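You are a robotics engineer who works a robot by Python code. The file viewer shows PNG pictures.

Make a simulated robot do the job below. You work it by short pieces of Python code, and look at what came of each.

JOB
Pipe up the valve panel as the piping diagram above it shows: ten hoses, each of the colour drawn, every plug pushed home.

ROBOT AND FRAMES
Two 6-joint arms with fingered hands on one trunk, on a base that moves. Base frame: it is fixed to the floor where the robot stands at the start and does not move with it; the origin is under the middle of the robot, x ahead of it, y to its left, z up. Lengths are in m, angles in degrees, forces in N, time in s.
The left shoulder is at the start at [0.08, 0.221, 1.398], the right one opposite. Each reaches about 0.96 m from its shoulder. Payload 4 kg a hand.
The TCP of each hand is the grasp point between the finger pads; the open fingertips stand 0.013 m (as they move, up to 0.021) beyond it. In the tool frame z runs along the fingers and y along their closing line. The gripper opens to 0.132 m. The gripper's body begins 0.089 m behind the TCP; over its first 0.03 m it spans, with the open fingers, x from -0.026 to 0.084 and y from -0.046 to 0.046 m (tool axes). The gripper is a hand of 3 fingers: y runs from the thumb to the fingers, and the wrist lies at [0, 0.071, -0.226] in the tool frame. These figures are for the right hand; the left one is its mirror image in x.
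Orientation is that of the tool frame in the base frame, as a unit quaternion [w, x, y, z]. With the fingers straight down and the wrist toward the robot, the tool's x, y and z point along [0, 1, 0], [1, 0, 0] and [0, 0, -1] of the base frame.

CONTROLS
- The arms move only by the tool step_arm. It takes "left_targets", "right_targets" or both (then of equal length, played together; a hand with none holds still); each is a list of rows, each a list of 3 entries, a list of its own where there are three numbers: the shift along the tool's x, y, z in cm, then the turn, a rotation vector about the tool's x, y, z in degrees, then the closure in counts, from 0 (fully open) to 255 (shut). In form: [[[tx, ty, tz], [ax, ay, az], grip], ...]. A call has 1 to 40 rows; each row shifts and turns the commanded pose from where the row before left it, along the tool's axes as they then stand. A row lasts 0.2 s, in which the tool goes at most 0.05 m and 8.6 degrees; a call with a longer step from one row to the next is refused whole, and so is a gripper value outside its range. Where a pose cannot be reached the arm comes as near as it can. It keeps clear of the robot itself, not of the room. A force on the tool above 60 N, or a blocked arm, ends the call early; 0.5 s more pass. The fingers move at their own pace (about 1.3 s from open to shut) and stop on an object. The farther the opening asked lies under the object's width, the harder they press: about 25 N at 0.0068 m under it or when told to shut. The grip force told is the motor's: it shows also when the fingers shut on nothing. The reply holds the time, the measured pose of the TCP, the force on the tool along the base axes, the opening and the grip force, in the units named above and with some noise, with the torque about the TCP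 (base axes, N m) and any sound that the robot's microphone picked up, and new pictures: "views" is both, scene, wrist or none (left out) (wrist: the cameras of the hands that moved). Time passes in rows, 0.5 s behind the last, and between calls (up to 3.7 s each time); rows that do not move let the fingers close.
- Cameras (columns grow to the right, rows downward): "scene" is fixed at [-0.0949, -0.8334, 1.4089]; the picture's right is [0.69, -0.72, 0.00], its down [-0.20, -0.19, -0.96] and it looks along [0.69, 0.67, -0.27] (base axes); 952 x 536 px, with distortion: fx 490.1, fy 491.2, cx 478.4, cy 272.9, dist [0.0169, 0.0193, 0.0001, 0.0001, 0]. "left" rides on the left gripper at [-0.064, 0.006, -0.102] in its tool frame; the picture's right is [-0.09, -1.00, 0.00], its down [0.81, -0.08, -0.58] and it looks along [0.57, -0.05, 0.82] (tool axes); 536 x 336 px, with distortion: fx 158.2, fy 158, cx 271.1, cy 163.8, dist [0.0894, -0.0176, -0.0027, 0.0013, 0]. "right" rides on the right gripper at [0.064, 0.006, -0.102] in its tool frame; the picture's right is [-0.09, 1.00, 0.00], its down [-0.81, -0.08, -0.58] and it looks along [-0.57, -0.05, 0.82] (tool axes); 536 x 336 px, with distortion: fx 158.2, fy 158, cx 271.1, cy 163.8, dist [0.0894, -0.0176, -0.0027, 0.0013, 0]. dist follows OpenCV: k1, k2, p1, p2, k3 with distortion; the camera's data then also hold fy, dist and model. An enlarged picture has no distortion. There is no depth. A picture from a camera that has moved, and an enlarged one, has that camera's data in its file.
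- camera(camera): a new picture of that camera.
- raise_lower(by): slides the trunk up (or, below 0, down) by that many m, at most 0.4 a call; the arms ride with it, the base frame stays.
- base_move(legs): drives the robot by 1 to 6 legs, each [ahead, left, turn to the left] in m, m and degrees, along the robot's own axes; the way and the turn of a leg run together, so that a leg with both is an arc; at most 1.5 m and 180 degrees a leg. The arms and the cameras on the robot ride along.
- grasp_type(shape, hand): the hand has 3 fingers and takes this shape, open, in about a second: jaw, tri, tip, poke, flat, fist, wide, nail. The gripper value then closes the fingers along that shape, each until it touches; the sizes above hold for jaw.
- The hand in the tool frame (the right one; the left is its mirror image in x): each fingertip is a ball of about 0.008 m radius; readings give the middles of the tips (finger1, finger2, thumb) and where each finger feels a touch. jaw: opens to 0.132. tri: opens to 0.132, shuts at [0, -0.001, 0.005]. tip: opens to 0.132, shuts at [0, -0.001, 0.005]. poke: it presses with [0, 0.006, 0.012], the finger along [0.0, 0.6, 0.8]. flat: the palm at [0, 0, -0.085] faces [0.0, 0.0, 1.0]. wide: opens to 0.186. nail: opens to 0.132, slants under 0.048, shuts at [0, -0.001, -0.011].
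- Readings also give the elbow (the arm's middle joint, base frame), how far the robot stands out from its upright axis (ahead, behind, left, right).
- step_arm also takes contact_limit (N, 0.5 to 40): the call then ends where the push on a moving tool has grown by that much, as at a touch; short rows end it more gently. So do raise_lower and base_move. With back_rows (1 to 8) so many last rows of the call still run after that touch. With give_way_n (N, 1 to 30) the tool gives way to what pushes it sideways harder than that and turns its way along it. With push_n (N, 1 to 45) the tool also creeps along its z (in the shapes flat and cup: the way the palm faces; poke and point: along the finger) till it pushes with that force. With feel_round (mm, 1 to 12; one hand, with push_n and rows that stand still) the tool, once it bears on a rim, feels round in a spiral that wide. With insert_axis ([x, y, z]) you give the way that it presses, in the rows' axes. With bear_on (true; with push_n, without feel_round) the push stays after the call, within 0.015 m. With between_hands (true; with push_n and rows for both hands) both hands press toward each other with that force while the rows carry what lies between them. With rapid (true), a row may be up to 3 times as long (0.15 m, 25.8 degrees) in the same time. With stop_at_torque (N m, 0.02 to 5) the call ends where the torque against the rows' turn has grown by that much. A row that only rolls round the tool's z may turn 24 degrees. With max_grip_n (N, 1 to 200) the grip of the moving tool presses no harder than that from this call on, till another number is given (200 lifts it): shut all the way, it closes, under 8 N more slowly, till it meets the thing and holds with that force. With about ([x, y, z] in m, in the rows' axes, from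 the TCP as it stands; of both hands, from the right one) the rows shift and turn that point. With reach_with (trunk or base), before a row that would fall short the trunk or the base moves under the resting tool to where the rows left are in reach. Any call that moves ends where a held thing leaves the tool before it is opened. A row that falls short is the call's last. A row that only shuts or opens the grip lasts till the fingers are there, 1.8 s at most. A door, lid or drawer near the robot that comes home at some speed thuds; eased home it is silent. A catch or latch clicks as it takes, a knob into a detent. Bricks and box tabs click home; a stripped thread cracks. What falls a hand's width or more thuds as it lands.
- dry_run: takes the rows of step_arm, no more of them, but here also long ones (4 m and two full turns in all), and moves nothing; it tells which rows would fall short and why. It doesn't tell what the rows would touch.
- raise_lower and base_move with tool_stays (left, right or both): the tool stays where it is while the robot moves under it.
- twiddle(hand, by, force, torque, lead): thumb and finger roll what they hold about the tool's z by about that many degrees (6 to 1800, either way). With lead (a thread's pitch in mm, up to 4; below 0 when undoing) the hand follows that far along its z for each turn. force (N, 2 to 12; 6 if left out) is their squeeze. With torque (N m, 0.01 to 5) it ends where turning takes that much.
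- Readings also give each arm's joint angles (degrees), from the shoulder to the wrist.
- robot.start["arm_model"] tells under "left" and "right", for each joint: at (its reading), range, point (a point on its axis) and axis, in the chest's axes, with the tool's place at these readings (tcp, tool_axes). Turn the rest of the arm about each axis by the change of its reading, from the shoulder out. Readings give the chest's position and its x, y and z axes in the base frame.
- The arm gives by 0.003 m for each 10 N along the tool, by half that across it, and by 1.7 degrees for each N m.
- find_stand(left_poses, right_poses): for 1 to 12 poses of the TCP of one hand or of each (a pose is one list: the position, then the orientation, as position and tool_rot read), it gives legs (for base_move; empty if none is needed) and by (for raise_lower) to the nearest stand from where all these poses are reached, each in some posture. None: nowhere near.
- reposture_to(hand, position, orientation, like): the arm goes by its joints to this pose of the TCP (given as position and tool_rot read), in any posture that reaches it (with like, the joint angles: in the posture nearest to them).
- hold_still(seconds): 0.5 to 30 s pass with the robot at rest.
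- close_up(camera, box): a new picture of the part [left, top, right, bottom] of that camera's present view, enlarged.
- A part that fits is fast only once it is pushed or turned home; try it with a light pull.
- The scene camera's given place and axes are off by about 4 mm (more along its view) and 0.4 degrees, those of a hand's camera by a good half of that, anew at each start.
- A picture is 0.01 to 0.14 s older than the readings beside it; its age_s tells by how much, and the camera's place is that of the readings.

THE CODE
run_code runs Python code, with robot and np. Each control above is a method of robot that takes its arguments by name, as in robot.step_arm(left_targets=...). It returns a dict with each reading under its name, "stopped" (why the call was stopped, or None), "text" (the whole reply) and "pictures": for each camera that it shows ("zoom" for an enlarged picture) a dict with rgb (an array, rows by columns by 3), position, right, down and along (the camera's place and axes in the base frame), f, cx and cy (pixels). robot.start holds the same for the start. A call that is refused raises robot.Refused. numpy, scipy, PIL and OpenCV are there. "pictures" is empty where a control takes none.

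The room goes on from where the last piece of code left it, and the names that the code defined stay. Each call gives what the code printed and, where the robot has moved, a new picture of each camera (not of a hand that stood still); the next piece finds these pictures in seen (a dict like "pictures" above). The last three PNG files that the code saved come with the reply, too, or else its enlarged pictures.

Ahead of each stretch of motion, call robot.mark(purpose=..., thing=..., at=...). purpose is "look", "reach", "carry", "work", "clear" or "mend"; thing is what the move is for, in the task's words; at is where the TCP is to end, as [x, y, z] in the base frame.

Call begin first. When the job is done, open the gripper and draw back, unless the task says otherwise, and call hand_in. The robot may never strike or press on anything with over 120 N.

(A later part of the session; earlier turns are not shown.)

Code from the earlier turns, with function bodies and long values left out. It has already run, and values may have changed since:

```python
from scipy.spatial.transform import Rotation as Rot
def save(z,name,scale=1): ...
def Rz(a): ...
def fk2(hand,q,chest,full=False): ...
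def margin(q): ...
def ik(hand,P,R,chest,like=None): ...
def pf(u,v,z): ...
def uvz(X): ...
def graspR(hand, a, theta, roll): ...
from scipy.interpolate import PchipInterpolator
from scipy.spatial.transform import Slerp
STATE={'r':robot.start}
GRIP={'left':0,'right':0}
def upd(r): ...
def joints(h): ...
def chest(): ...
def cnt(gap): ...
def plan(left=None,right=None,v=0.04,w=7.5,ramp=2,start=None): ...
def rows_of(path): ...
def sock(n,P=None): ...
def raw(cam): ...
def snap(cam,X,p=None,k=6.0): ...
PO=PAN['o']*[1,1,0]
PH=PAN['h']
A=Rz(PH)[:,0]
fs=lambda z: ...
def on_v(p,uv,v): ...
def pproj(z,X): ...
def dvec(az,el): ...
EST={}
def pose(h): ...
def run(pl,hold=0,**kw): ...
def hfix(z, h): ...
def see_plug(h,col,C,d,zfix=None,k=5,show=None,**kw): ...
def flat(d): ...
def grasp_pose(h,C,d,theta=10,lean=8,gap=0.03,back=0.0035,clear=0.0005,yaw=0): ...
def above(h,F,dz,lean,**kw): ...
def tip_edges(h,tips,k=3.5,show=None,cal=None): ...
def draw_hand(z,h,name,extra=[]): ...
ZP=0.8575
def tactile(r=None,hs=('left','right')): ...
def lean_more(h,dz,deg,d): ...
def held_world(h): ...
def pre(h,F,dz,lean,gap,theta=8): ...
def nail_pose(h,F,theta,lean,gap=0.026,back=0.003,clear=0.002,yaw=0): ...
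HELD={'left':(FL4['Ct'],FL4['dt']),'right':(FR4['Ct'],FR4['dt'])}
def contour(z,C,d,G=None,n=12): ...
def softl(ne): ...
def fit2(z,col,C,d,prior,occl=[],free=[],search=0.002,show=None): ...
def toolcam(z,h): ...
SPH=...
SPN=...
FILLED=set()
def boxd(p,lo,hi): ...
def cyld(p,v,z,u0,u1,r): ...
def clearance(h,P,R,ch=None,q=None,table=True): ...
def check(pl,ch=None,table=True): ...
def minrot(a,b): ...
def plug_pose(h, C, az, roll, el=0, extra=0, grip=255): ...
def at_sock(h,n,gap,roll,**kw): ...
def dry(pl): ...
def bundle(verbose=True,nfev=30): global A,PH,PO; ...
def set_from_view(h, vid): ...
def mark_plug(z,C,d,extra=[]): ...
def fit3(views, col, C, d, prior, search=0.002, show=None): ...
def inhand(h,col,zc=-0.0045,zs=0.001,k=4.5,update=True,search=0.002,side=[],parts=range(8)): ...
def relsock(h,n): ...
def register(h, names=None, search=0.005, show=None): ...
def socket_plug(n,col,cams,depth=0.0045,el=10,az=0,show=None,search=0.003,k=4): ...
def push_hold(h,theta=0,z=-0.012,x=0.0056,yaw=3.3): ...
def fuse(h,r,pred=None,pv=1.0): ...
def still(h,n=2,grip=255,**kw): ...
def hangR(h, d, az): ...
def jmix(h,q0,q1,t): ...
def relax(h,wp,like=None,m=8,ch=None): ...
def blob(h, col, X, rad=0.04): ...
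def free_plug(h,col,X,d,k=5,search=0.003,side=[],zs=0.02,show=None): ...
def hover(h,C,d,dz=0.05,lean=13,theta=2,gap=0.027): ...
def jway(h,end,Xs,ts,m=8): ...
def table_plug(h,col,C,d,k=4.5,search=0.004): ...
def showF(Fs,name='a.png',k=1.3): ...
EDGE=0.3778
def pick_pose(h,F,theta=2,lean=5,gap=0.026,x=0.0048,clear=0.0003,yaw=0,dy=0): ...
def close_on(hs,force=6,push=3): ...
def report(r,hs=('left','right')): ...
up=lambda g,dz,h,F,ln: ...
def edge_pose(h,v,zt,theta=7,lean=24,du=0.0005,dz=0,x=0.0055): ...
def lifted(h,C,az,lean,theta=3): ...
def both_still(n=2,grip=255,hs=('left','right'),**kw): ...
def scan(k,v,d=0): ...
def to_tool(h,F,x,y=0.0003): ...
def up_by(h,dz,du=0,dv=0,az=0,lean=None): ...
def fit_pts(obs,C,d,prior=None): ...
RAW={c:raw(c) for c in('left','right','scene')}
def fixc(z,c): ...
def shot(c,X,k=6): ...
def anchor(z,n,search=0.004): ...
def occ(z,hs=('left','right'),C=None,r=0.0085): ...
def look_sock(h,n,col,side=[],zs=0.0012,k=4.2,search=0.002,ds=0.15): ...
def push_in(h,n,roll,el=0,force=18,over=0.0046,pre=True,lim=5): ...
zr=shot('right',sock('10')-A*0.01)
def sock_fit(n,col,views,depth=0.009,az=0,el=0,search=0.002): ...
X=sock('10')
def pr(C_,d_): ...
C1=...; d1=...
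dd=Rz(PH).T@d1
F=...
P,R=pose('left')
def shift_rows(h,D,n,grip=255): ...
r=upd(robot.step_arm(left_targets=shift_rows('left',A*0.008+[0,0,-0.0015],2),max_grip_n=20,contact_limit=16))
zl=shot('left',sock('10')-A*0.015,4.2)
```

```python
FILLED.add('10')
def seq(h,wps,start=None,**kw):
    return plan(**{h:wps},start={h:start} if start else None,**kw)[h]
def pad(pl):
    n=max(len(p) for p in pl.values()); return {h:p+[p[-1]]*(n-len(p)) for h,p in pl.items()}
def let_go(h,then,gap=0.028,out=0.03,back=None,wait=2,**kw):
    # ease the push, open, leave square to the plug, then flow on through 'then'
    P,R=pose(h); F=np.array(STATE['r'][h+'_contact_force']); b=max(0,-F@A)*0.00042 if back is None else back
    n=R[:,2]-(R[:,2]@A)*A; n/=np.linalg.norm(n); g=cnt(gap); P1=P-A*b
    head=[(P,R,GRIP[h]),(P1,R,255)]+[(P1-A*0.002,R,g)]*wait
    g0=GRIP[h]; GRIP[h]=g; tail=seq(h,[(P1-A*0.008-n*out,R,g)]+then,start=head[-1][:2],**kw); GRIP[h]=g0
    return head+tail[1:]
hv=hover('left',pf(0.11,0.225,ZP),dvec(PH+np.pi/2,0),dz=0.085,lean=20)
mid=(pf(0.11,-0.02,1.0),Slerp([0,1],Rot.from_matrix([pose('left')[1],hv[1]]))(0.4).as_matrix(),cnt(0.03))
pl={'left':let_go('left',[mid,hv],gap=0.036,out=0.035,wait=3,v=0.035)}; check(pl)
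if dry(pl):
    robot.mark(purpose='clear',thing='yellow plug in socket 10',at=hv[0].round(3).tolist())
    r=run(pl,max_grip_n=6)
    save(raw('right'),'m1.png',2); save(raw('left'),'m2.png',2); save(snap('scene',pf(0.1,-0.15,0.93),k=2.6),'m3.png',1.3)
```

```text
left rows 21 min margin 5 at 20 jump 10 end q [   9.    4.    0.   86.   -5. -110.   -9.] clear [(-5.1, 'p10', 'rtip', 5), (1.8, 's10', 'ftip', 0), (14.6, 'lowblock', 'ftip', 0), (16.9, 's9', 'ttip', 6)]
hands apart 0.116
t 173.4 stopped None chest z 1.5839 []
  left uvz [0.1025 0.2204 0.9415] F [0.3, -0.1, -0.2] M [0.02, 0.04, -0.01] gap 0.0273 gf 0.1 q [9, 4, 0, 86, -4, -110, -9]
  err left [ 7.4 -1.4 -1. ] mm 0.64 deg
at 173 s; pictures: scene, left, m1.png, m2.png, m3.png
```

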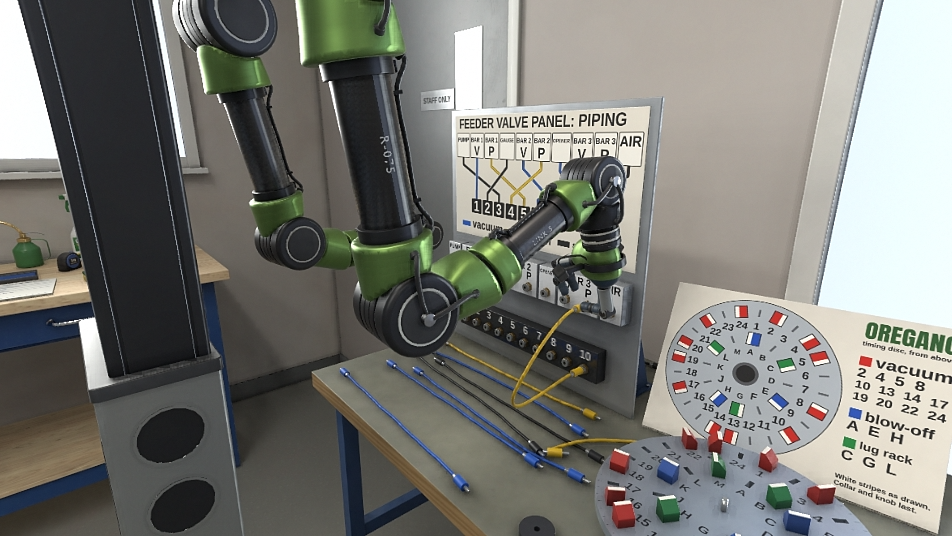

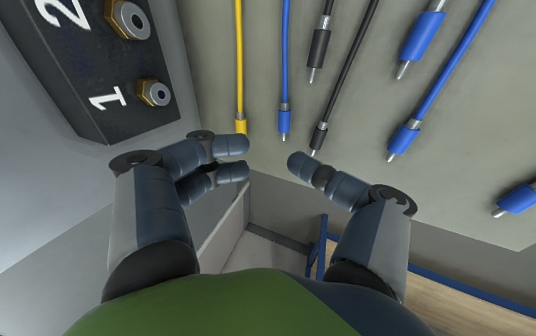

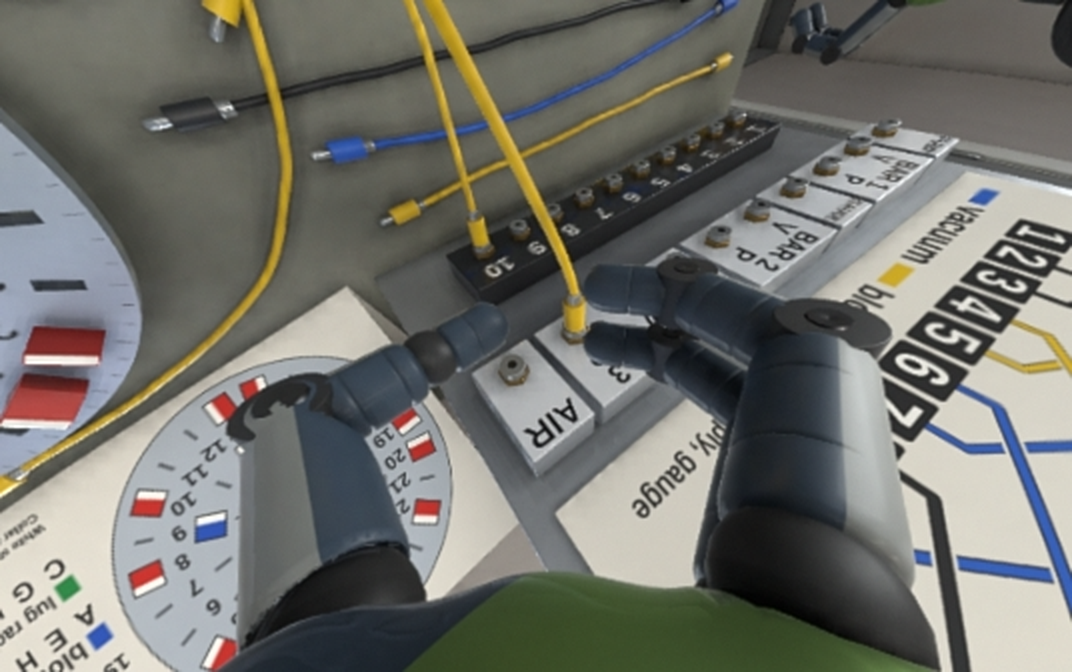

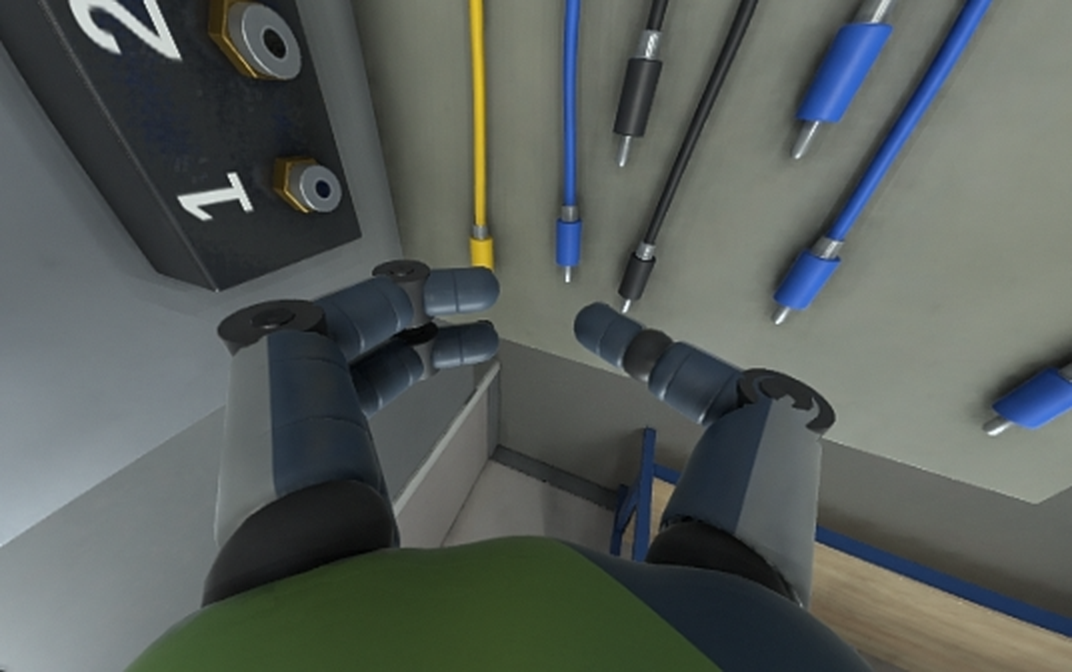

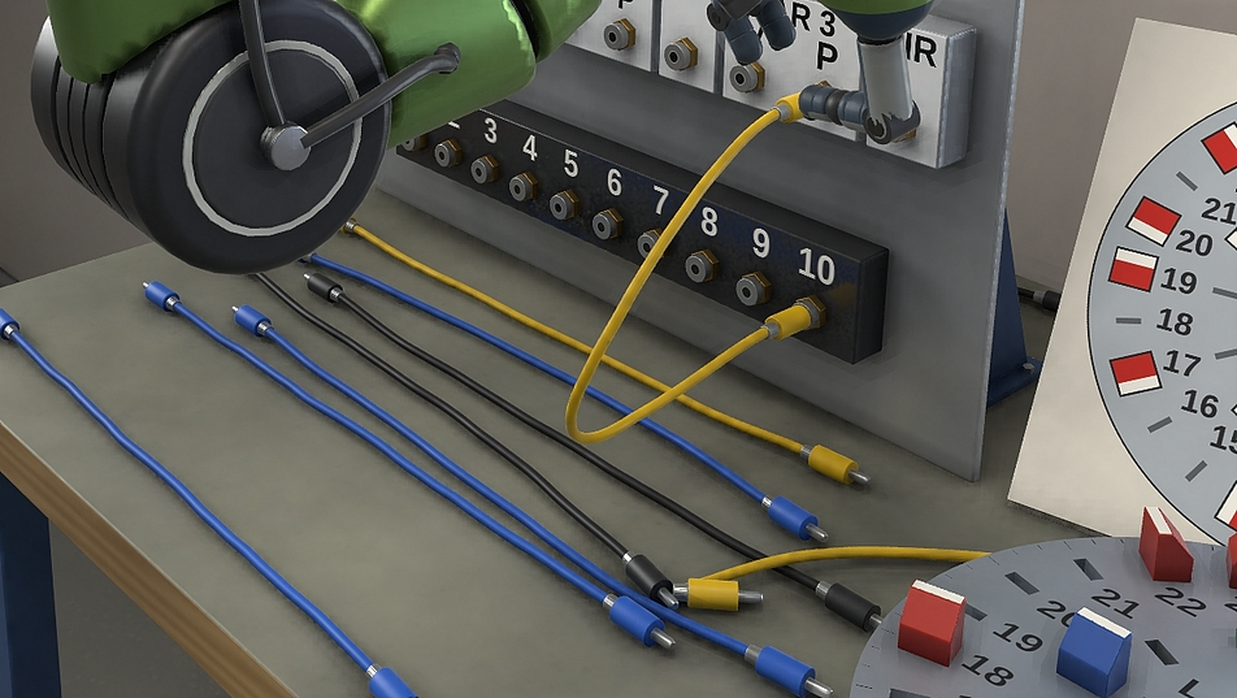

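```python
def let_go(h,then,gap=0.028,out=0.03,wait=2,**kw):
    P,R=pose(h); F=np.array(STATE['r'][h+'_contact_force']); b=max(0,-F@A)*0.00043
    n=R[:,2]-(R[:,2]@A)*A; n/=np.linalg.norm(n); g=cnt(gap)
    head=[(P+A*b,R,GRIP[h]),(P,R,255)]+[(P-A*0.002,R,g)]*wait
    g0=GRIP[h]; GRIP[h]=g; tail=seq(h,[(P-A*0.008-n*out,R,g)]+then,start=head[-1][:2],**kw); GRIP[h]=g0
    return head+tail[1:]
DL=dvec(PH+np.pi/2,0); DR=dvec(PH-np.pi/2,0)
def table_plug(h,col,C,d,k=4.5,search=0.004):
    z=shot(h,C,k); d=flat(d); P,R=pose(h)
    oc=[(pproj(z,P+R@T)[0],0.009*z['f']/((P+R@T-z['position'])@z['along'])) for T in np.array(STATE['r'][h+'_fingertips'])]
    pr=lambda C_,d_:np.r_[(C_[2]-ZP)/0.0001,d_[2]/0.01,(C_-C)[:2]/0.02,(d_-d)[:2]/0.3]
    F=fit3([(z,oc,range(7),1)],col,np.r_[C[:2],ZP],d,pr,search=search); F=fit3([(z,oc,range(8),1)],col,F['C'],F['d'],pr,search=0.0014)
    F['Ct']=R.T@(F['C']-P); F['dt']=R.T@F['d']; F['z']=z
    print(h,'table plug',uvz(F['C']),'az %.1f'%np.degrees(np.arctan2(F['d'][1],F['d'][0])-PH),'moved',((F['C']-C)*1000).round(1),'tool',(F['Ct']*1000).round(1),F['n'],'rms %.2f'%F['rms']); return F
CL,CR_=pf(0.324,0.252,ZP),pf(0.347,-0.234,ZP)
hl=hover('left',CL,DL,dz=0.03,lean=10); hr=hover('right',CR_,DR,dz=0.03,lean=10)
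ml=hover('left',pf(0.22,0.24,ZP),DL,dz=0.065,lean=17)
mr=relax('right',(pf(0.24,-0.29,1.02),graspR('right',dvec(PH-np.radians(55),0),5,35),cnt(0.027)),m=8)
pl=plan(left=[ml,hl],right=[mr,hr],v=0.04); check(pl)
if dry(pl):
    robot.mark(purpose='reach',thing='blue hose for OPENER-9',at=hr[0].round(3).tolist())
    r=run(pl); Fl=table_plug('left','B',CL,DL); Fr=table_plug('right','B',CR_,DR); showF([Fl,Fr],'m1.png')
```

```text
left rows 15 min margin 4 at 1 jump 2 end q [  22.  -19.    0.   99.  -13. -108.  -22.] clear [(38.8, 'table', 'ttip', 15), (58.0, 'lowblock', 'rk', 0), (62.8, 's1', 'rdj', 0), (77.1, 's2', 'rdj', 0)]
right rows 15 min margin 6 at 13 jump 11 end q [ -19.  -23.    0.  102.    8. -108.   20.] clear [(38.8, 'table', 'ttip', 15), (85.0, 'pB3P', 'ftip', 0), (86.2, 'disc', 'tk', 9), (92.5, 'upblock', 'ftip', 0)]
hands apart 0.304
t 177.7 stopped None chest z 1.5831 []
  left uvz [0.3244 0.2482 0.8863] F [-0.1, 0.0, 0.0] M [-0.01, 0.0, -0.04] gap 0.0273 gf 0.0 q [22, -20, 0, 100, -13, -107, -22]
  right uvz [ 0.3488 -0.2295  0.8878] F [0.6, -0.3, -0.2] M [-0.01, -0.01, 0.01] gap 0.0254 gf 0.1 q [-19, -24, 0, 103, 8, -108, 21]
  err left [-0.4  0.2 -1.2] mm 0.36 deg
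  err right [-1.7  0.7  0.3] mm 0.29 deg
left table plug [0.3238 0.2535 0.8574] az 87.4 moved [ 0.4  1.4 -0.1] tool [ 4.1 -4.4 28.7] [87] rms 0.65
right table plug [ 0.3457 -0.233   0.8574] az -96.0 moved [ 1.4  0.8 -0.1] tool [-2.4 -2.1 30.5] [88] rms 0.19
at 178 s; pictures: scene, right, left, m1.png
```

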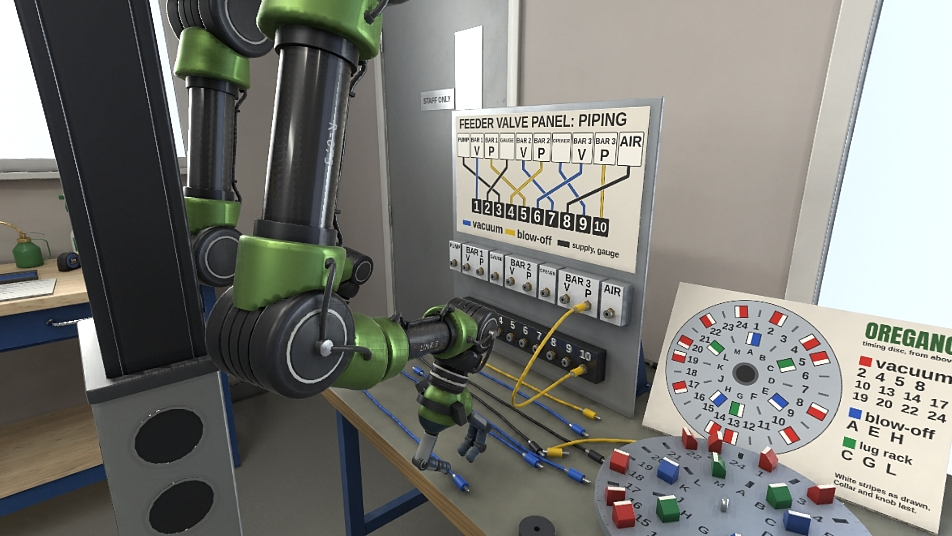

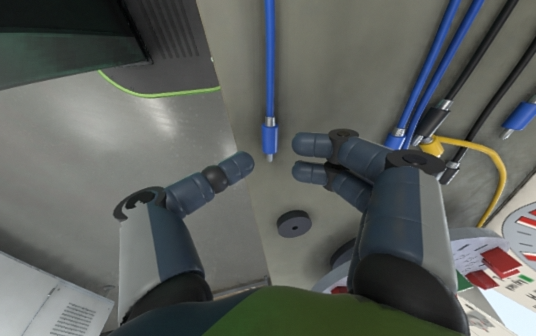

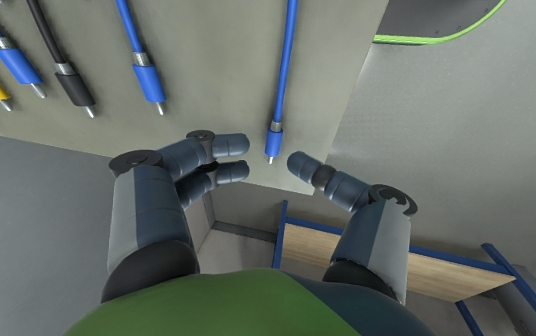

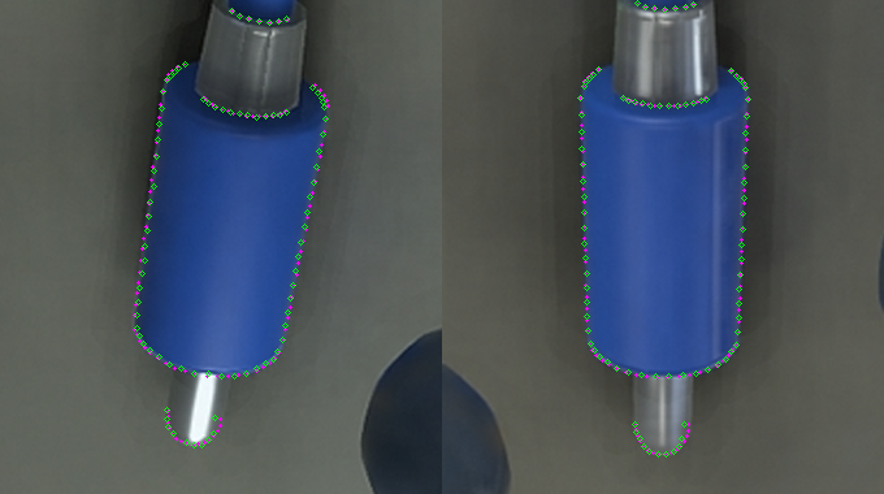

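```python
def pick(Fd,lean=6,x=0.002,gap=0.026,force=5):
    pl={}
    for h,F in Fd.items():
        ln=lean[h] if isinstance(lean,dict) else lean
        e=pick_pose(h,F,theta=2,lean=ln,gap=gap,x=x); pl[h]=[(e[0]+[0,0,0.013],e[1],e[2]),e]
    pl=plan(**pl,v=0.012,ramp=1); check(pl)
    if not dry(pl): return False
    run(pl); r=close_on(list(Fd),force,3)
    for h,F in Fd.items():
        sx=1 if h=='left' else -1; HELD[h]=(np.array([sx*x,0,-0.0065]),np.array([sx*np.cos(0.03),0,0.03]))
    return all(0.007<r[h+'_finger_gap']<0.018 for h in Fd)
def edge_hold(h,v,Ct,theta=5,lean=24,du=-0.001,dz=0,yaw=0,grip=255):
    sx=1 if h=='left' else -1; d=dvec(PH+np.radians(sx*(90+yaw)),0); R=graspR(h,d,theta,lean)
    return (pf(EDGE+du,v,ZP+dz)-R@np.array(Ct),R,grip)
def deep(h,x=0.0055,z=-0.0108): return [x if h=='left' else -x,0.0003,z]
span=np.linalg.norm(Fl['C']-Fr['C']); print('span',span)
robot.mark(purpose='reach',thing='blue hose for OPENER-9',at=Fr['C'].round(3).tolist())
ok=pick({'left':Fl,'right':Fr}); print(ok)
V={'left':0.250,'right':0.250-span-0.0003}
if ok:
    w={}
    for h in V:
        e=edge_hold(h,V[h],HELD[h][0],theta=3,dz=0.0005,yaw=1); P,R=pose(h)
        w[h]=[((P*0.75+e[0]*0.25)*[1,1,0]+[0,0,P[2]+0.009],Slerp([0,1],Rot.from_matrix([R,e[1]]))(0.25).as_matrix(),255),(e[0]+[0,0,0.006],e[1],255),e]
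    pl=plan(**w,v=0.015,w=5,ramp=1); check(pl)
    if dry(pl):
        robot.mark(purpose='carry',thing='blue hose to the table edge for a deeper grip',at=w['right'][-1][0].round(3).tolist())
        r=run(pl); tactile()
        Fs=[table_plug(h,'B',pf(EDGE-0.001,V[h],ZP),DL if h=='left' else DR,search=0.003) for h in V]; showF(Fs,'m1.png')
```

```text
span 0.48697235464451866
left rows 5 min margin 7 at 0 jump 3 end q [  21.  -14.    0.   89.  -15. -105.  -22.] clear [(3.1, 'table', 'ttip', 5), (234.3, 'sPUMP', 'wrist', 4), (236.7, 'sB1V', 'wrist', 5), (247.7, 'upblock', 'wrist', 4)]
right rows 5 min margin 6 at 0 jump 3 end q [ -16.  -18.    0.   92.   11. -106.   22.] clear [(3.1, 'table', 'ttip', 5), (138.9, 'disc', 'fk', 4), (220.5, 'pB3P', 'wrist', 5), (238.9, 'p10', 'rk', 3)]
hands apart 0.303
t 179.2 stopped None chest z 1.5832 []
  left uvz [0.3236 0.2526 0.8517] F [0.1, -0.2, 0.1] M [-0.01, 0.0, -0.01] gap 0.0254 gf 0.0 q [21, -15, 0, 90, -15, -105, -23]
  right uvz [ 0.3444 -0.232   0.8512] F [-0.8, 0.1, 1.4] M [0.04, -0.01, 0.02] gap 0.0256 gf 0.1 q [-16, -19, 0, 92, 11, -106, 22]
  err left [-0.7  1.   1. ] mm 0.30 deg
  err right [ 0.  -0.6  0.5] mm 0.14 deg
t 181.3 stopped None chest z 1.5831 ['left_mean force: [-0.25, -0.14, 3.13]', 'right_mean force: [0.49, -0.1, 3.51]']
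  left uvz [0.3236 0.2526 0.851 ] F [-0.9, 0.6, 2.4] M [-0.03, 0.0, 0.01] gap 0.0095 gf 4.9 q [21, -15, 0, 90, -15, -105, -23]
  right uvz [ 0.3444 -0.2323  0.8509] F [1.2, 0.7, 2.1] M [-0.04, -0.01, -0.01] gap 0.0089 gf 4.7 q [-16, -19, 0, 92, 11, -106, 22]
  left gf 4.9 gap 0.0095 touch [[-0.0119, 0.0075, -0.009], [0.011, 0.0073, -0.0074], [0.0006, -0.0059, -0.0099]]
  right gf 4.7 gap 0.0089 touch [[0.0105, 0.0068, -0.0088], [-0.0103, 0.0069, -0.0081], [0.0004, -0.0062, -0.0096]]
True
left rows 6 min margin 10 at 0 jump 6 end q [ 35. -30.   0. 100. -11. -82. -30.] clear [(3.4, 'table', 'ttip', 0), (236.5, 'sPUMP', 'wrist', 0), (239.2, 'sB1V', 'wrist', 0), (250.0, 'upblock', 'wrist', 0)]
right rows 6 min margin 9 at 0 jump 6 end q [-29. -32.   0. 101.   6. -84.  30.] clear [(3.3, 'table', 'ttip', 0), (137.8, 'disc', 'fk', 0), (220.5, 'pB3P', 'wrist', 0), (240.5, 'p10', 'rk', 0)]
hands apart 0.304
left hand would fall short: row 4, 5 (row 4: the arm would meet the robot's body; short by 0.01 m and 3.0 degrees; no clear posture reaches the last pose from here; it does with the base 0.1 m ahead and 0.0 to the left; it does with the tool turned by [1.0, 15.0, 1.0] degrees about the base axes; with reach_with the robot looks for a place from which the rows are in reach)
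left fingertips at the last pose, as now bent (base frame): [[0.4, 0.132, 0.865], [0.402, 0.156, 0.866], [0.378, 0.146, 0.857]]
right fingertips at the last pose, as now bent (base frame): [[0.35, -0.324, 0.866], [0.347, -0.348, 0.867], [0.325, -0.333, 0.858]]
at 181 s; pictures: scene, right, left
```

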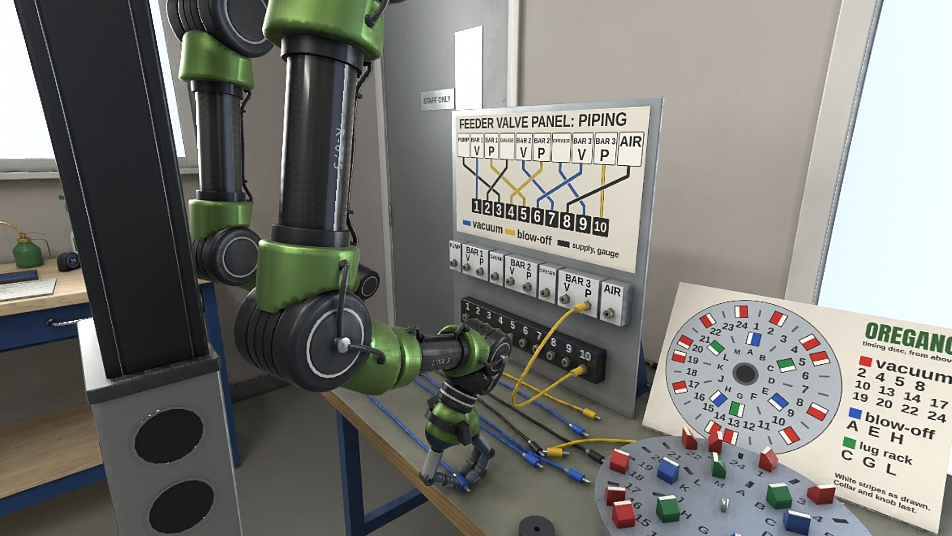

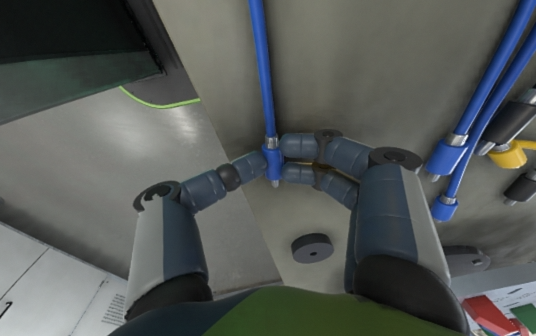

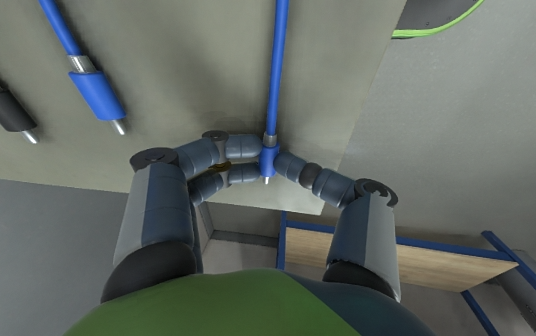

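```python
V={'left':0.180,'right':0.180-span-0.0003}
def to_edge(V,col,lift=0.012,mids=None,v=0.025):
    w={}
    for h in V:
        e=edge_hold(h,V[h],HELD[h][0],theta=3,dz=0.0005,yaw=1); P,R=pose(h); S=Slerp([0,1],Rot.from_matrix([R,e[1]]))
        w[h]=(mids[h] if mids else [((P*0.85+e[0]*0.15)*[1,1,0]+[0,0,P[2]+lift],S(0.15).as_matrix(),255)])+[(e[0]+[0,0,0.008],e[1],255),e]
    pl=plan(**w,v=v,w=6,ramp=1); check(pl)
    if not dry(pl): return None
    robot.mark(purpose='carry',thing='hose to the table edge for a deeper grip',at=w[h][-1][0].round(3).tolist())
    r=run(pl); tactile(hs=list(V))
    return {h:table_plug(h,col,pf(EDGE-0.001,V[h],ZP),DL if h=='left' else DR,search=0.003) for h in V}
Fd=to_edge(V,'B'); showF(list(Fd.values()),'m1.png')
```

```text
left rows 6 min margin 10 at 0 jump 7 end q [  8. -34.   0. 102.  -4. -83.  -4.] clear [(3.4, 'table', 'ttip', 0), (236.5, 'sPUMP', 'wrist', 0), (239.2, 'sB1V', 'wrist', 0), (250.0, 'upblock', 'wrist', 0)]
right rows 6 min margin 9 at 0 jump 7 end q [  1. -34.   0. 102.  -2. -84.   3.] clear [(3.3, 'table', 'ttip', 0), (70.5, 'disc', 'fk', 5), (220.5, 'pB3P', 'wrist', 0), (240.5, 'p10', 'rk', 0)]
hands apart 0.304
t 183.1 stopped None chest z 1.5832 []
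  left uvz [0.3744 0.1783 0.8515] F [0.0, 1.5, 1.6] M [-0.02, 0.05, -0.02] gap 0.0088 gf 5.0 q [8, -34, 0, 102, -4, -84, -4]
  right uvz [ 0.3735 -0.3059  0.8516] F [0.6, -0.5, -0.2] M [0.0, 0.0, 0.03] gap 0.0084 gf 5.2 q [1, -35, 0, 102, -2, -84, 2]
  err left [-0.3 -0.1 -0.4] mm 0.50 deg
  err right [ 0.6 -0.3 -0.4] mm 0.18 deg
  left gf 5.0 gap 0.0088 touch [[-0.0115, 0.0072, -0.008], [0.0111, 0.006, -0.0067], [-0.0003, -0.0057, -0.01]]
  right gf 5.2 gap 0.0084 touch [[0.0101, 0.0076, -0.0076], [-0.0107, 0.0067, -0.008], [-0.0002, -0.0057, -0.0099]]
left table plug [0.3763 0.178  0.8574] az 91.6 moved [ 0.3 -2.  -0.1] tool [ 0.1  0.6 -6.2] [50] rms 0.54
right table plug [ 0.3757 -0.3085  0.8575] az -92.9 moved [ 0.9 -1.3 -0. ] tool [-3.   0.4 -6.2] [53] rms 0.28
at 183 s; pictures: scene, right, left, m1.png
```

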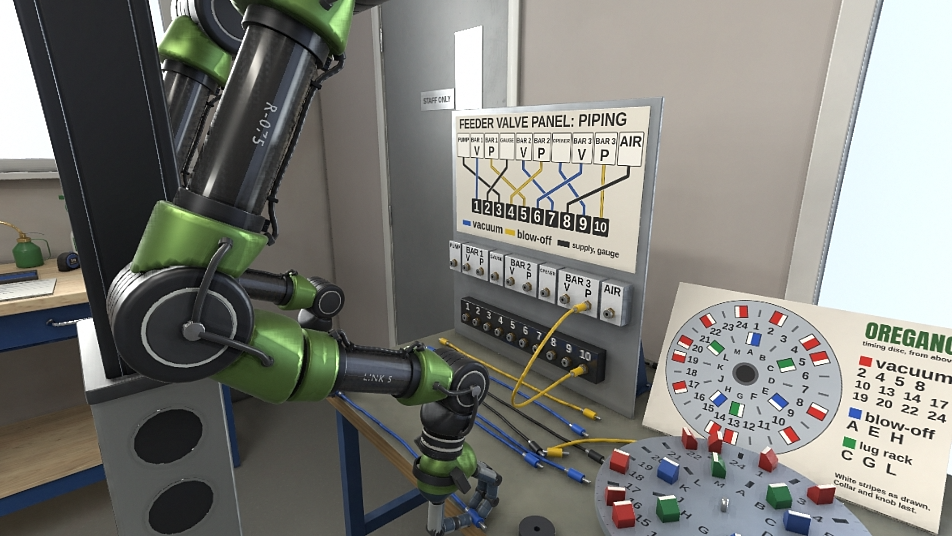

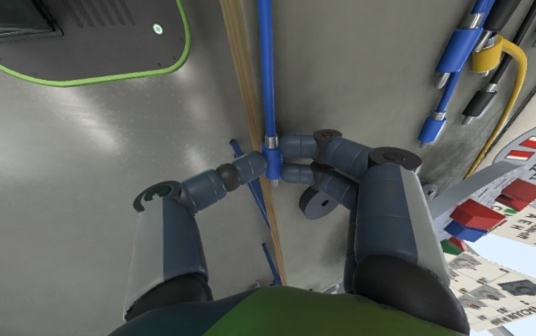

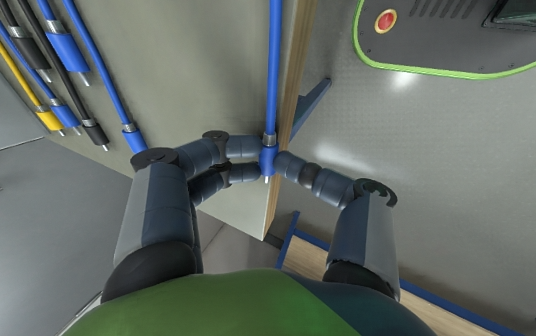

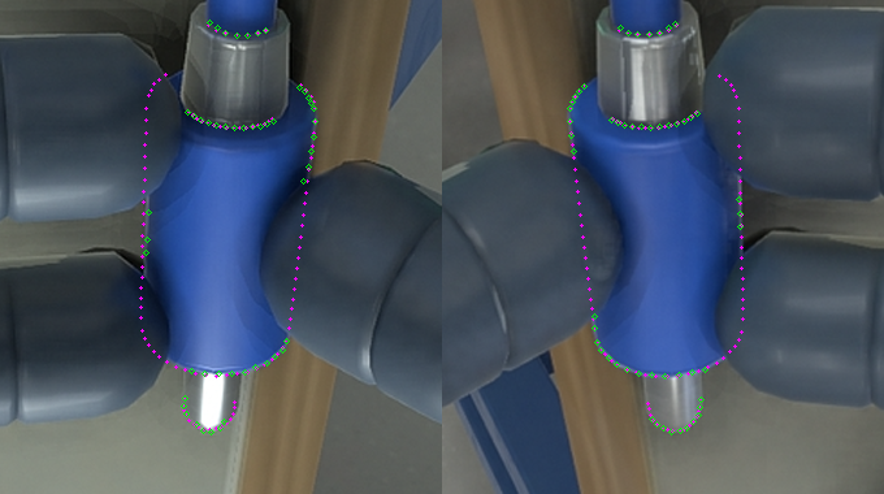

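```python
def regrip_pose(h,F,theta=5,lean=24,x=0.0055,z=-0.0108,gap=0.0205):
    R=graspR(h,flat(F['d']),theta,lean); return (F['C']-R@np.array(deep(h,x,z)),R,cnt(gap))
def reopen(Fd,col,**kw):
    pl={}
    for h,F in Fd.items():
        k={a:(b[h] if isinstance(b,dict) else b) for a,b in kw.items()}
        e=regrip_pose(h,F,**k); P,R=pose(h); pl[h]=[(P,R,255),(P,R,e[2]),((P+e[0])/2,Slerp([0,1],Rot.from_matrix([R,e[1]]))(0.5).as_matrix(),e[2]),e]
    robot.mark(purpose='reach',thing='hose plugs, deeper grip',at=e[0].round(3).tolist())
    run(pl); return {h:table_plug(h,col,F['C'],F['d'],search=0.003) for h,F in Fd.items()}
Fd=reopen(Fd,'B'); showF(list(Fd.values()),'m1.png')
```

```text
t 185.8 stopped None chest z 1.5843 []
  left uvz [0.3718 0.1735 0.8466] F [0.3, -0.4, 0.1] M [0.01, -0.03, -0.02] gap 0.0204 gf 0.1 q [2, -34, 0, 100, -4, -83, 3]
  right uvz [ 0.3717 -0.3039  0.8467] F [0.1, 0.0, -1.1] M [0.03, 0.0, 0.03] gap 0.0204 gf 0.0 q [-4, -34, 0, 101, -2, -83, 10]
  err left [ 0.  -0.1 -0.5] mm 0.17 deg
  err right [-0.5  0.3 -0.3] mm 0.34 deg
left table plug [0.3773 0.1784 0.8573] az 93.0 moved [-1.   0.4 -0.1] tool [  6.   -0.5 -11.5] [87] rms 0.80
right table plug [ 0.3754 -0.3084  0.8575] az -93.3 moved [0.4 0.  0.1] tool [ -5.7   1.4 -10.8] [89] rms 0.29
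at 186 s; pictures: scene, right, left, m1.png
```

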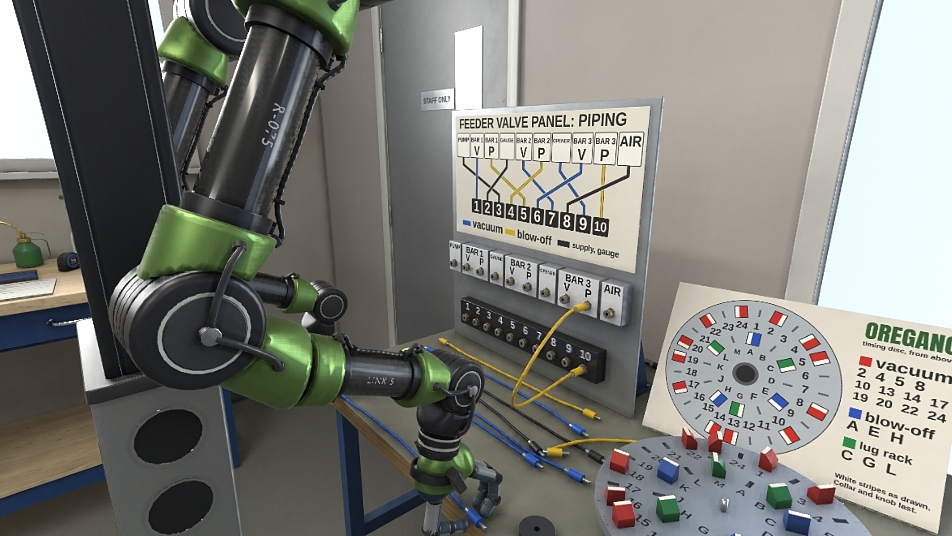

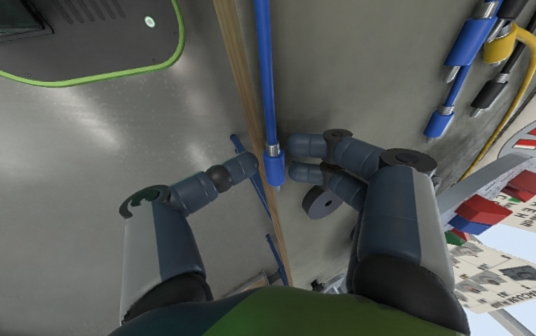

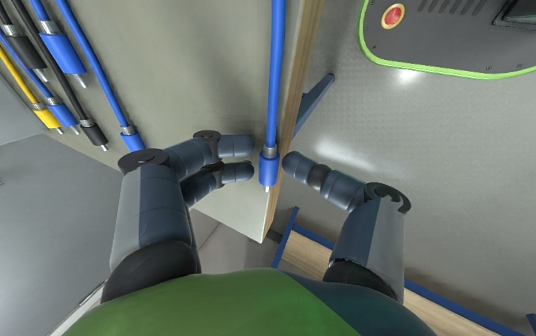

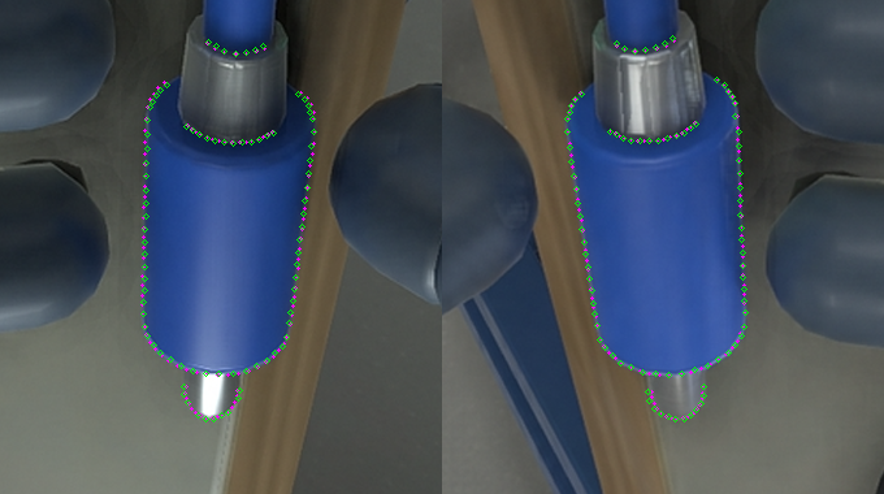

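```python
for h in('left','right'): HELD[h]=push_hold(h,theta=5,z=-0.0116,x=0.006,yaw=5.5)
S=SPH.copy()
def apart(a,b):
    XX=[]
    for h,(P,R) in(('left',a[:2]),('right',b[:2])):
        S=SPH.copy(); S[:,0]*=(-1 if h=='left' else 1); XX.append(P+S[:,:3]@R.T)
    D=np.linalg.norm(XX[0][:,None]-XX[1][None],axis=2)-SPH[:,3][:,None]-SPH[:,3][None]; i,j=np.unravel_index(D.argmin(),D.shape); return round(D.min()*1000),SPN[i],SPN[j]
for ro in(60,70,76,80,85):
    a=at_sock('left','9',-0.018,ro); q=ik('left',a[0],a[1],chest(),joints('left')); a=at_sock('left','9',-0.0134,ro)
    print(ro,None if q is None else (q.round(0),round(margin(q))),clearance('left',a[0],a[1],q=q)[:4],[apart(a,at_sock('right','OPEN',-0.0134,rr)) for rr in(4,15,25)])
for ro in(4,15,25):
    a=at_sock('right','OPEN',-0.0134,ro); q=ik('right',a[0],a[1],chest(),joints('right')); print(ro,None if q is None else (q.round(0),round(margin(q))),clearance('right',a[0],a[1],q=q)[:4])
p=fs(RAW['scene']); p0=fs(raw('scene'))
for uv in[(572,310),(556,325),(538,349),(521,380),(513,400),(518,406),(545,392),(568,377)]: print(uvz(on_v(p0,uv,-0.197)))
```

```text
60 (array([-18.,  28.,   0.,  39.,  20., -55., -82.]), 37) [(1.6, 's9', 'ftip'), (9.7, 'sB2P', 'flange2'), (11.0, 's7', 'troot'), (12.3, 's8', 'tp')] [(-32, 'wrist', 'rk'), (-24, 'wrist', 'rk'), (-15, 'wrist', 'rk')]
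70 (array([-15.,  32.,   0.,  26.,  37., -48., -97.]), 24) [(1.6, 's9', 'ftip'), (2.3, 'sB2V', 'wrist'), (3.0, 's7', 'body1'), (12.2, 's6', 'body1')] [(2, 'wrist', 'rk'), (13, 'wrist', 'rk'), (23, 'wrist', 'rdj')]
76 None [(0.8, 's7', 'body1'), (1.6, 's9', 'ftip'), (4.5, 'sB2V', 'wrist'), (8.6, 's6', 'body1')] [(24, 'wrist', 'rk'), (35, 'wrist', 'rk'), (42, 'wrist', 'rdj')]
80 None [(0.5, 's7', 'body1'), (1.6, 's9', 'ftip'), (7.8, 's6', 'body1'), (11.3, 'sB2V', 'wrist')] [(38, 'wrist', 'rk'), (50, 'wrist', 'rk'), (45, 'fk', 'tk')]
85 None [(0.9, 's7', 'body1'), (1.6, 's9', 'ftip'), (7.8, 's6', 'body3'), (13.6, 'lowblock', 'body1')] [(56, 'wrist', 'rk'), (56, 'fk', 'tdj'), (47, 'fk', 'tk')]
4 (array([ -29.,   27.,    0.,   74.,  -37., -108.,  -74.]), 7) [(1.6, 'sOPEN', 'ftip'), (3.0, 'sB2P', 'fdj'), (5.3, 'sB3V', 'tk'), (13.8, 'upblock', 'ftip')]
15 (array([ -25.,   24.,    0.,   80.,  -27., -105.,  -75.]), 10) [(1.6, 'sOPEN', 'ftip'), (2.5, 'sB3V', 'tk'), (6.4, 'sB2P', 'fdj'), (13.8, 'upblock', 'ftip')]
25 (array([ -21.,   21.,    0.,   83.,  -17., -102.,  -75.]), 13) [(1.6, 'sOPEN', 'ftip'), (2.5, 'sB3V', 'tk'), (11.5, 'sB2P', 'fdj'), (13.8, 'upblock', 'ftip')]
[ 0.0367 -0.197   1.0764]
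[ 0.0823 -0.197   1.0563]
[ 0.1304 -0.197   1.0202]
[ 0.1735 -0.197   0.9703]
[ 0.1931 -0.197   0.9361]
[ 0.1797 -0.197   0.9186]
[ 0.1061 -0.197   0.9215]
[ 0.0381 -0.197   0.9314]
at 186 s; pictures: none, as the robot has not moved
```

```python
PROF=np.array([[0.036,1.075],[0.082,1.056],[0.130,1.020],[0.1735,0.970],[0.193,0.936],[0.180,0.9186],[0.106,0.9215],[0.036,0.933]])
LOOPS={}
def add_loop(nu,nl):
    s=np.r_[0,np.cumsum(np.linalg.norm(np.diff(PROF,axis=0),axis=1))]; t=np.linspace(0,1,40); q=PchipInterpolator(s/s[-1],PROF)(t)
    vu,vl=uvz(sock(nu))[1],uvz(sock(nl))[1]; w=np.clip((t-0.05)/0.85,0,1); w=w*w*(3-2*w)
    LOOPS[nu]=np.c_[q[:,0],vu+(vl-vu)*w,q[:,1]]
add_loop('B3P','10')
if '_clear0' not in globals(): _clear0=clearance
def clearance(h,P,R,ch=None,q=None,table=True):
    out=_clear0(h,P,R,ch,q,table); S=SPH.copy(); S[:,0]*=(-1 if h=='left' else 1); X=P+S[:,:3]@R.T; rr=S[:,3]; names=list(SPN)
    if q is not None:
        _,_,(sh,el,wr)=fk2(h,q,ch or chest(),True); X=np.vstack([X]+[wr+(el-wr)*t for t in(0.2,0.4,0.7,1)]); rr=np.r_[rr,0.04,0.04,0.05,0.06]; names+=['fore']*3+['elbow']
    p=(X-PO)@Rz(PH)*[-1,1,1]
    for k,L in LOOPS.items():
        d=np.linalg.norm(p[:,None]-L[None],axis=2).min(1)-rr-0.003; out.append((round(float(d.min())*1000,1),'loop'+k,names[int(d.argmin())]))
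    return sorted(out)
def look_own(h,n,col,zs=0.0006,ds=0.05,k=4.2):
    C,d=held_world(h); z=shot(h,(C+sock(n))/2,k); z,e=anchor(z,n)
    if e is not None: EST[h]=(EST[h][0]+e,EST[h][1])
    P,R=pose(h); C,d=held_world(h); Ct=HELD[h][0]
    F=fit3([(z,occ(z,[h],C),range(8),1)],col,C,d,lambda C_,d_:np.r_[(R.T@(C_-P)-Ct)/[0.002,0.003,zs],(d_-d)/ds],search=0.002); c=R.T@(F['C']-P); dd=R.T@F['d']
    F['dev']=np.degrees(np.arccos(min(1,dd@HELD[h][1]/np.linalg.norm(HELD[h][1])))); F['good']=e is not None and F['rms']<1.1 and F['n'][0]>=38 and F['dev']<7 and np.linalg.norm(c-Ct)<0.003
    HELD[h]=(c,dd); print(h,'anchor',None if e is None else (e*1000).round(1),'in hand',(c*1000).round(1),'tilt %.1f yaw %.1f'%(np.degrees(np.arcsin(dd[2])),np.degrees(np.arcsin(dd[1]))),'rms %.2f'%F['rms'],F['n'],F['good']); F['e']=relsock(h,n); F['z']=z
    return F
def push_in(h,n,roll,el=0,force=18,over=0.0065,lim=5):
    robot.mark(purpose='work',thing='plug into socket '+n,at=at_sock(h,n,-0.0134,roll)[0].round(3).tolist())
    p1=seq(h,[at_sock(h,n,0.003,roll,el=el),at_sock(h,n,-0.003,roll,el=el)],v=0.005,ramp=0)
    p2=seq(h,[at_sock(h,n,-0.0134-over,roll,el=el)],start=p1[-1][:2],v=0.005,ramp=0)
    r=upd(robot.step_arm(**{h+'_targets':rows_of(p1)},contact_limit=lim)); f=np.linalg.norm(r[h+'_contact_force']); ok=False
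    print(r['clock'],r['stopped'],r[h+'_contact_force'],r[h+'_finger_gap'])
    if not r['stopped'] and f<lim:
        r=upd(robot.step_arm(**{h+'_targets':[[[0,0,0],[0,0,0],255]]+rows_of(p2)},max_grip_n=force,contact_limit=30)); ok='snap' in r['text']
        f=-np.array(r[h+'_contact_force'])@A
        if not ok and not r['stopped'] and 9<f<19:
            print('more',f); r=upd(robot.step_arm(**{h+'_targets':shift_rows(h,A*0.005,1)},contact_limit=12)); ok='snap' in r['text']
    fuse(h,r); report(r,[h]); tactile(hs=[h]); relsock(h,n)
    if ok: FILLED.add(n)
    return ok
def rise(h,dz,du=0,dv=0):
    P,R=pose(h); return (P+pf(du,dv,dz)-pf(0,0,0),R,255)
wr=[rise('right',0.04,-0.012,0.003),relax('right',plug_pose('right',pf(0.26,-0.19,1.04),-55,42),m=8),relax('right',at_sock('right','OPEN',0.06,22),m=6),at_sock('right','OPEN',0.007,15)]
wl=[rise('left',0.04,-0.012,-0.003),plug_pose('left',pf(0.27,0.10,0.99),55,42),plug_pose('left',pf(0.19,-0.07,0.955),15,62),at_sock('left','9',0.085,66)]
pl=plan(left=wl,right=wr,v=0.035,w=7); check(pl); print(dry(pl))
```

```text
left rows 22 min margin 25 at 3 jump 9 end q [-20.   8.   0.  66.  25. -59. -80.] clear [(3.2, 'table', 'rtip', 0), (23.8, 'loopB3P', 'rk', 22), (71.2, 'p10', 'ftip', 22), (97.0, 'pB3P', 'fk', 22)]
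right rows 22 min margin 5 at 15 jump 7 end q [ -25.   21.    0.   84.  -27. -107.  -75.] clear [(3.3, 'table', 'rtip', 0), (21.1, 'sOPEN', 'ftip', 22), (22.9, 'sB3V', 'tk', 22), (23.4, 'sB2P', 'fdj', 22)]
hands apart 0.044
True
at 186 s; pictures: scene
```

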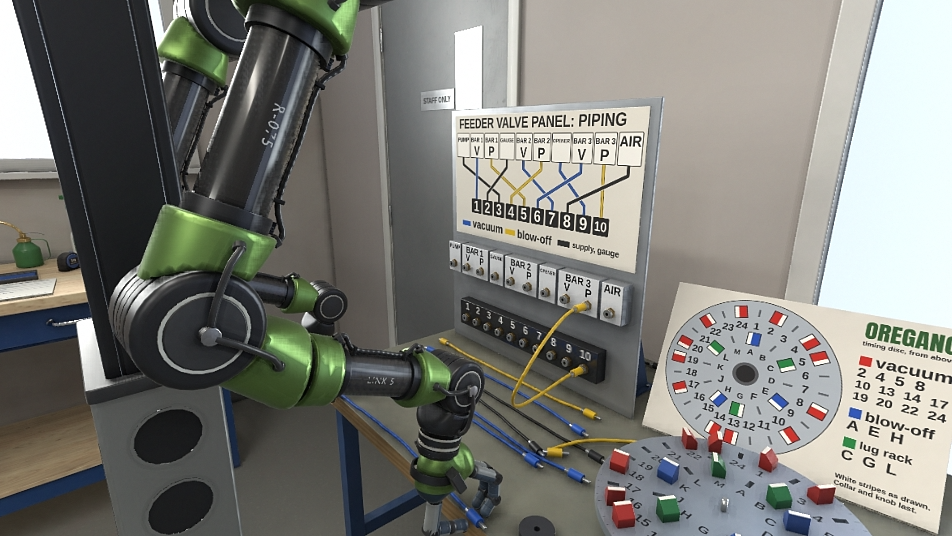

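```python
def shut(hs,force=5):
    r=upd(robot.step_arm(**{h+'_targets':[[[0,0,0],[0,0,0],255]] for h in hs},max_grip_n=force))
    for h in hs: GRIP[h]=255
    print(r['clock'],[(r[h+'_finger_gap'],r[h+'_grasp_force']) for h in hs]); return all(0.007<r[h+'_finger_gap']<0.013 for h in hs)
def g255(pl): return {h:[(a,b,255) for a,b,c in p] for h,p in pl.items()}
if shut(['left','right']):
    robot.mark(purpose='carry',thing='blue hose to OPENER and 9',at=wr[-1][0].round(3).tolist())
    r=run(g255(pl)); tactile()
    F=look_own('right','OPEN','B'); showF([F],'m1.png')
    if F['good'] and np.abs(F['e'][1:]).max()<5:
        ok=push_in('right','OPEN',15); print(ok)
        save(shot('right',sock('OPEN')-A*0.015,4.2),'m2.png',1.3); save(shot('left',held_world('left')[0],4.2),'m3.png',1.3)
```

```text
186.8 [(0.0113, 4.6), (0.0108, 3.6)]
t 192.7 stopped None chest z 1.5832 []
  left uvz [ 0.1151 -0.1651  0.9284] F [-0.5, 0.5, -0.4] M [0.03, 0.02, -0.02] gap 0.008 gf 5.5 q [-20, 7, 0, 67, 25, -59, -80]
  right uvz [ 0.0374 -0.0816  1.0632] F [0.7, -1.3, -0.4] M [0.01, 0.01, 0.01] gap 0.0095 gf 2.9 q [-26, 20, 0, 86, -27, -108, -75]
  err left [ 1.1 -1.  -1.1] mm 0.09 deg
  err right [ 0.9  0.  -0.4] mm 0.22 deg
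  left gf 5.5 gap 0.008 touch [None, [0.0089, 0.0069, -0.0115], [0.0027, -0.0069, -0.0109]]
  right gf 2.9 gap 0.0095 touch [None, [-0.01, 0.0085, -0.0136], [-0.0035, -0.0062, -0.0095]]
right anchor [ 0.4 -0.3  0.5] in hand [ -7.7   2.  -11.3] tilt 5.4 yaw -2.2 rms 0.82 [20] False
right OPEN tip u,v,z mm [4.2 3.1 1.1] az 3.2 el 0.3
at 194 s; pictures: scene, right, left, m1.png
```

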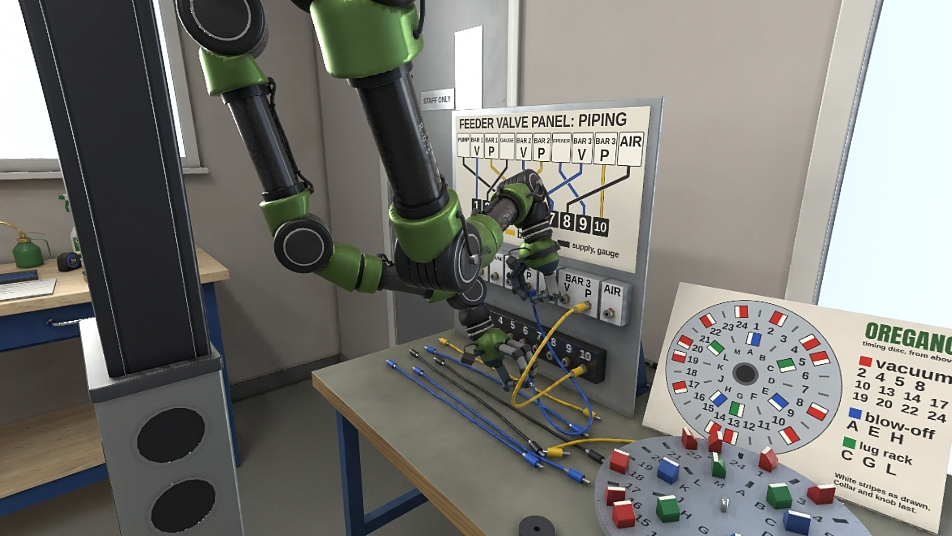

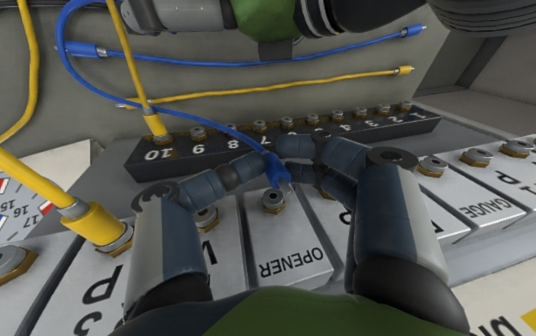

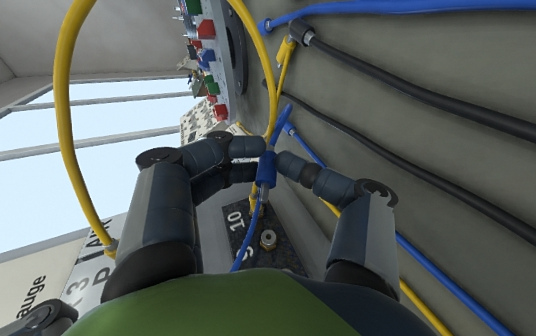

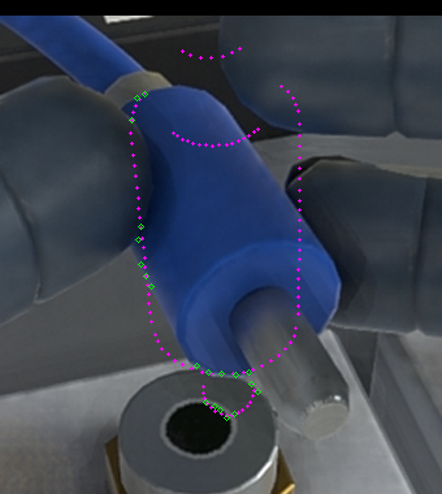

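```python
zs=shot('scene',pf(0.1,-0.17,0.97),3.2); pl_=hfix(raw('left'),'left'); pr_=hfix(raw('right'),'right')
save(zs,'m1.png',1.4); save(pl_,'m2.png',2); save(pr_,'m3.png',2)
```

```text
at 199 s; pictures: m1.png, m2.png, m3.png
```

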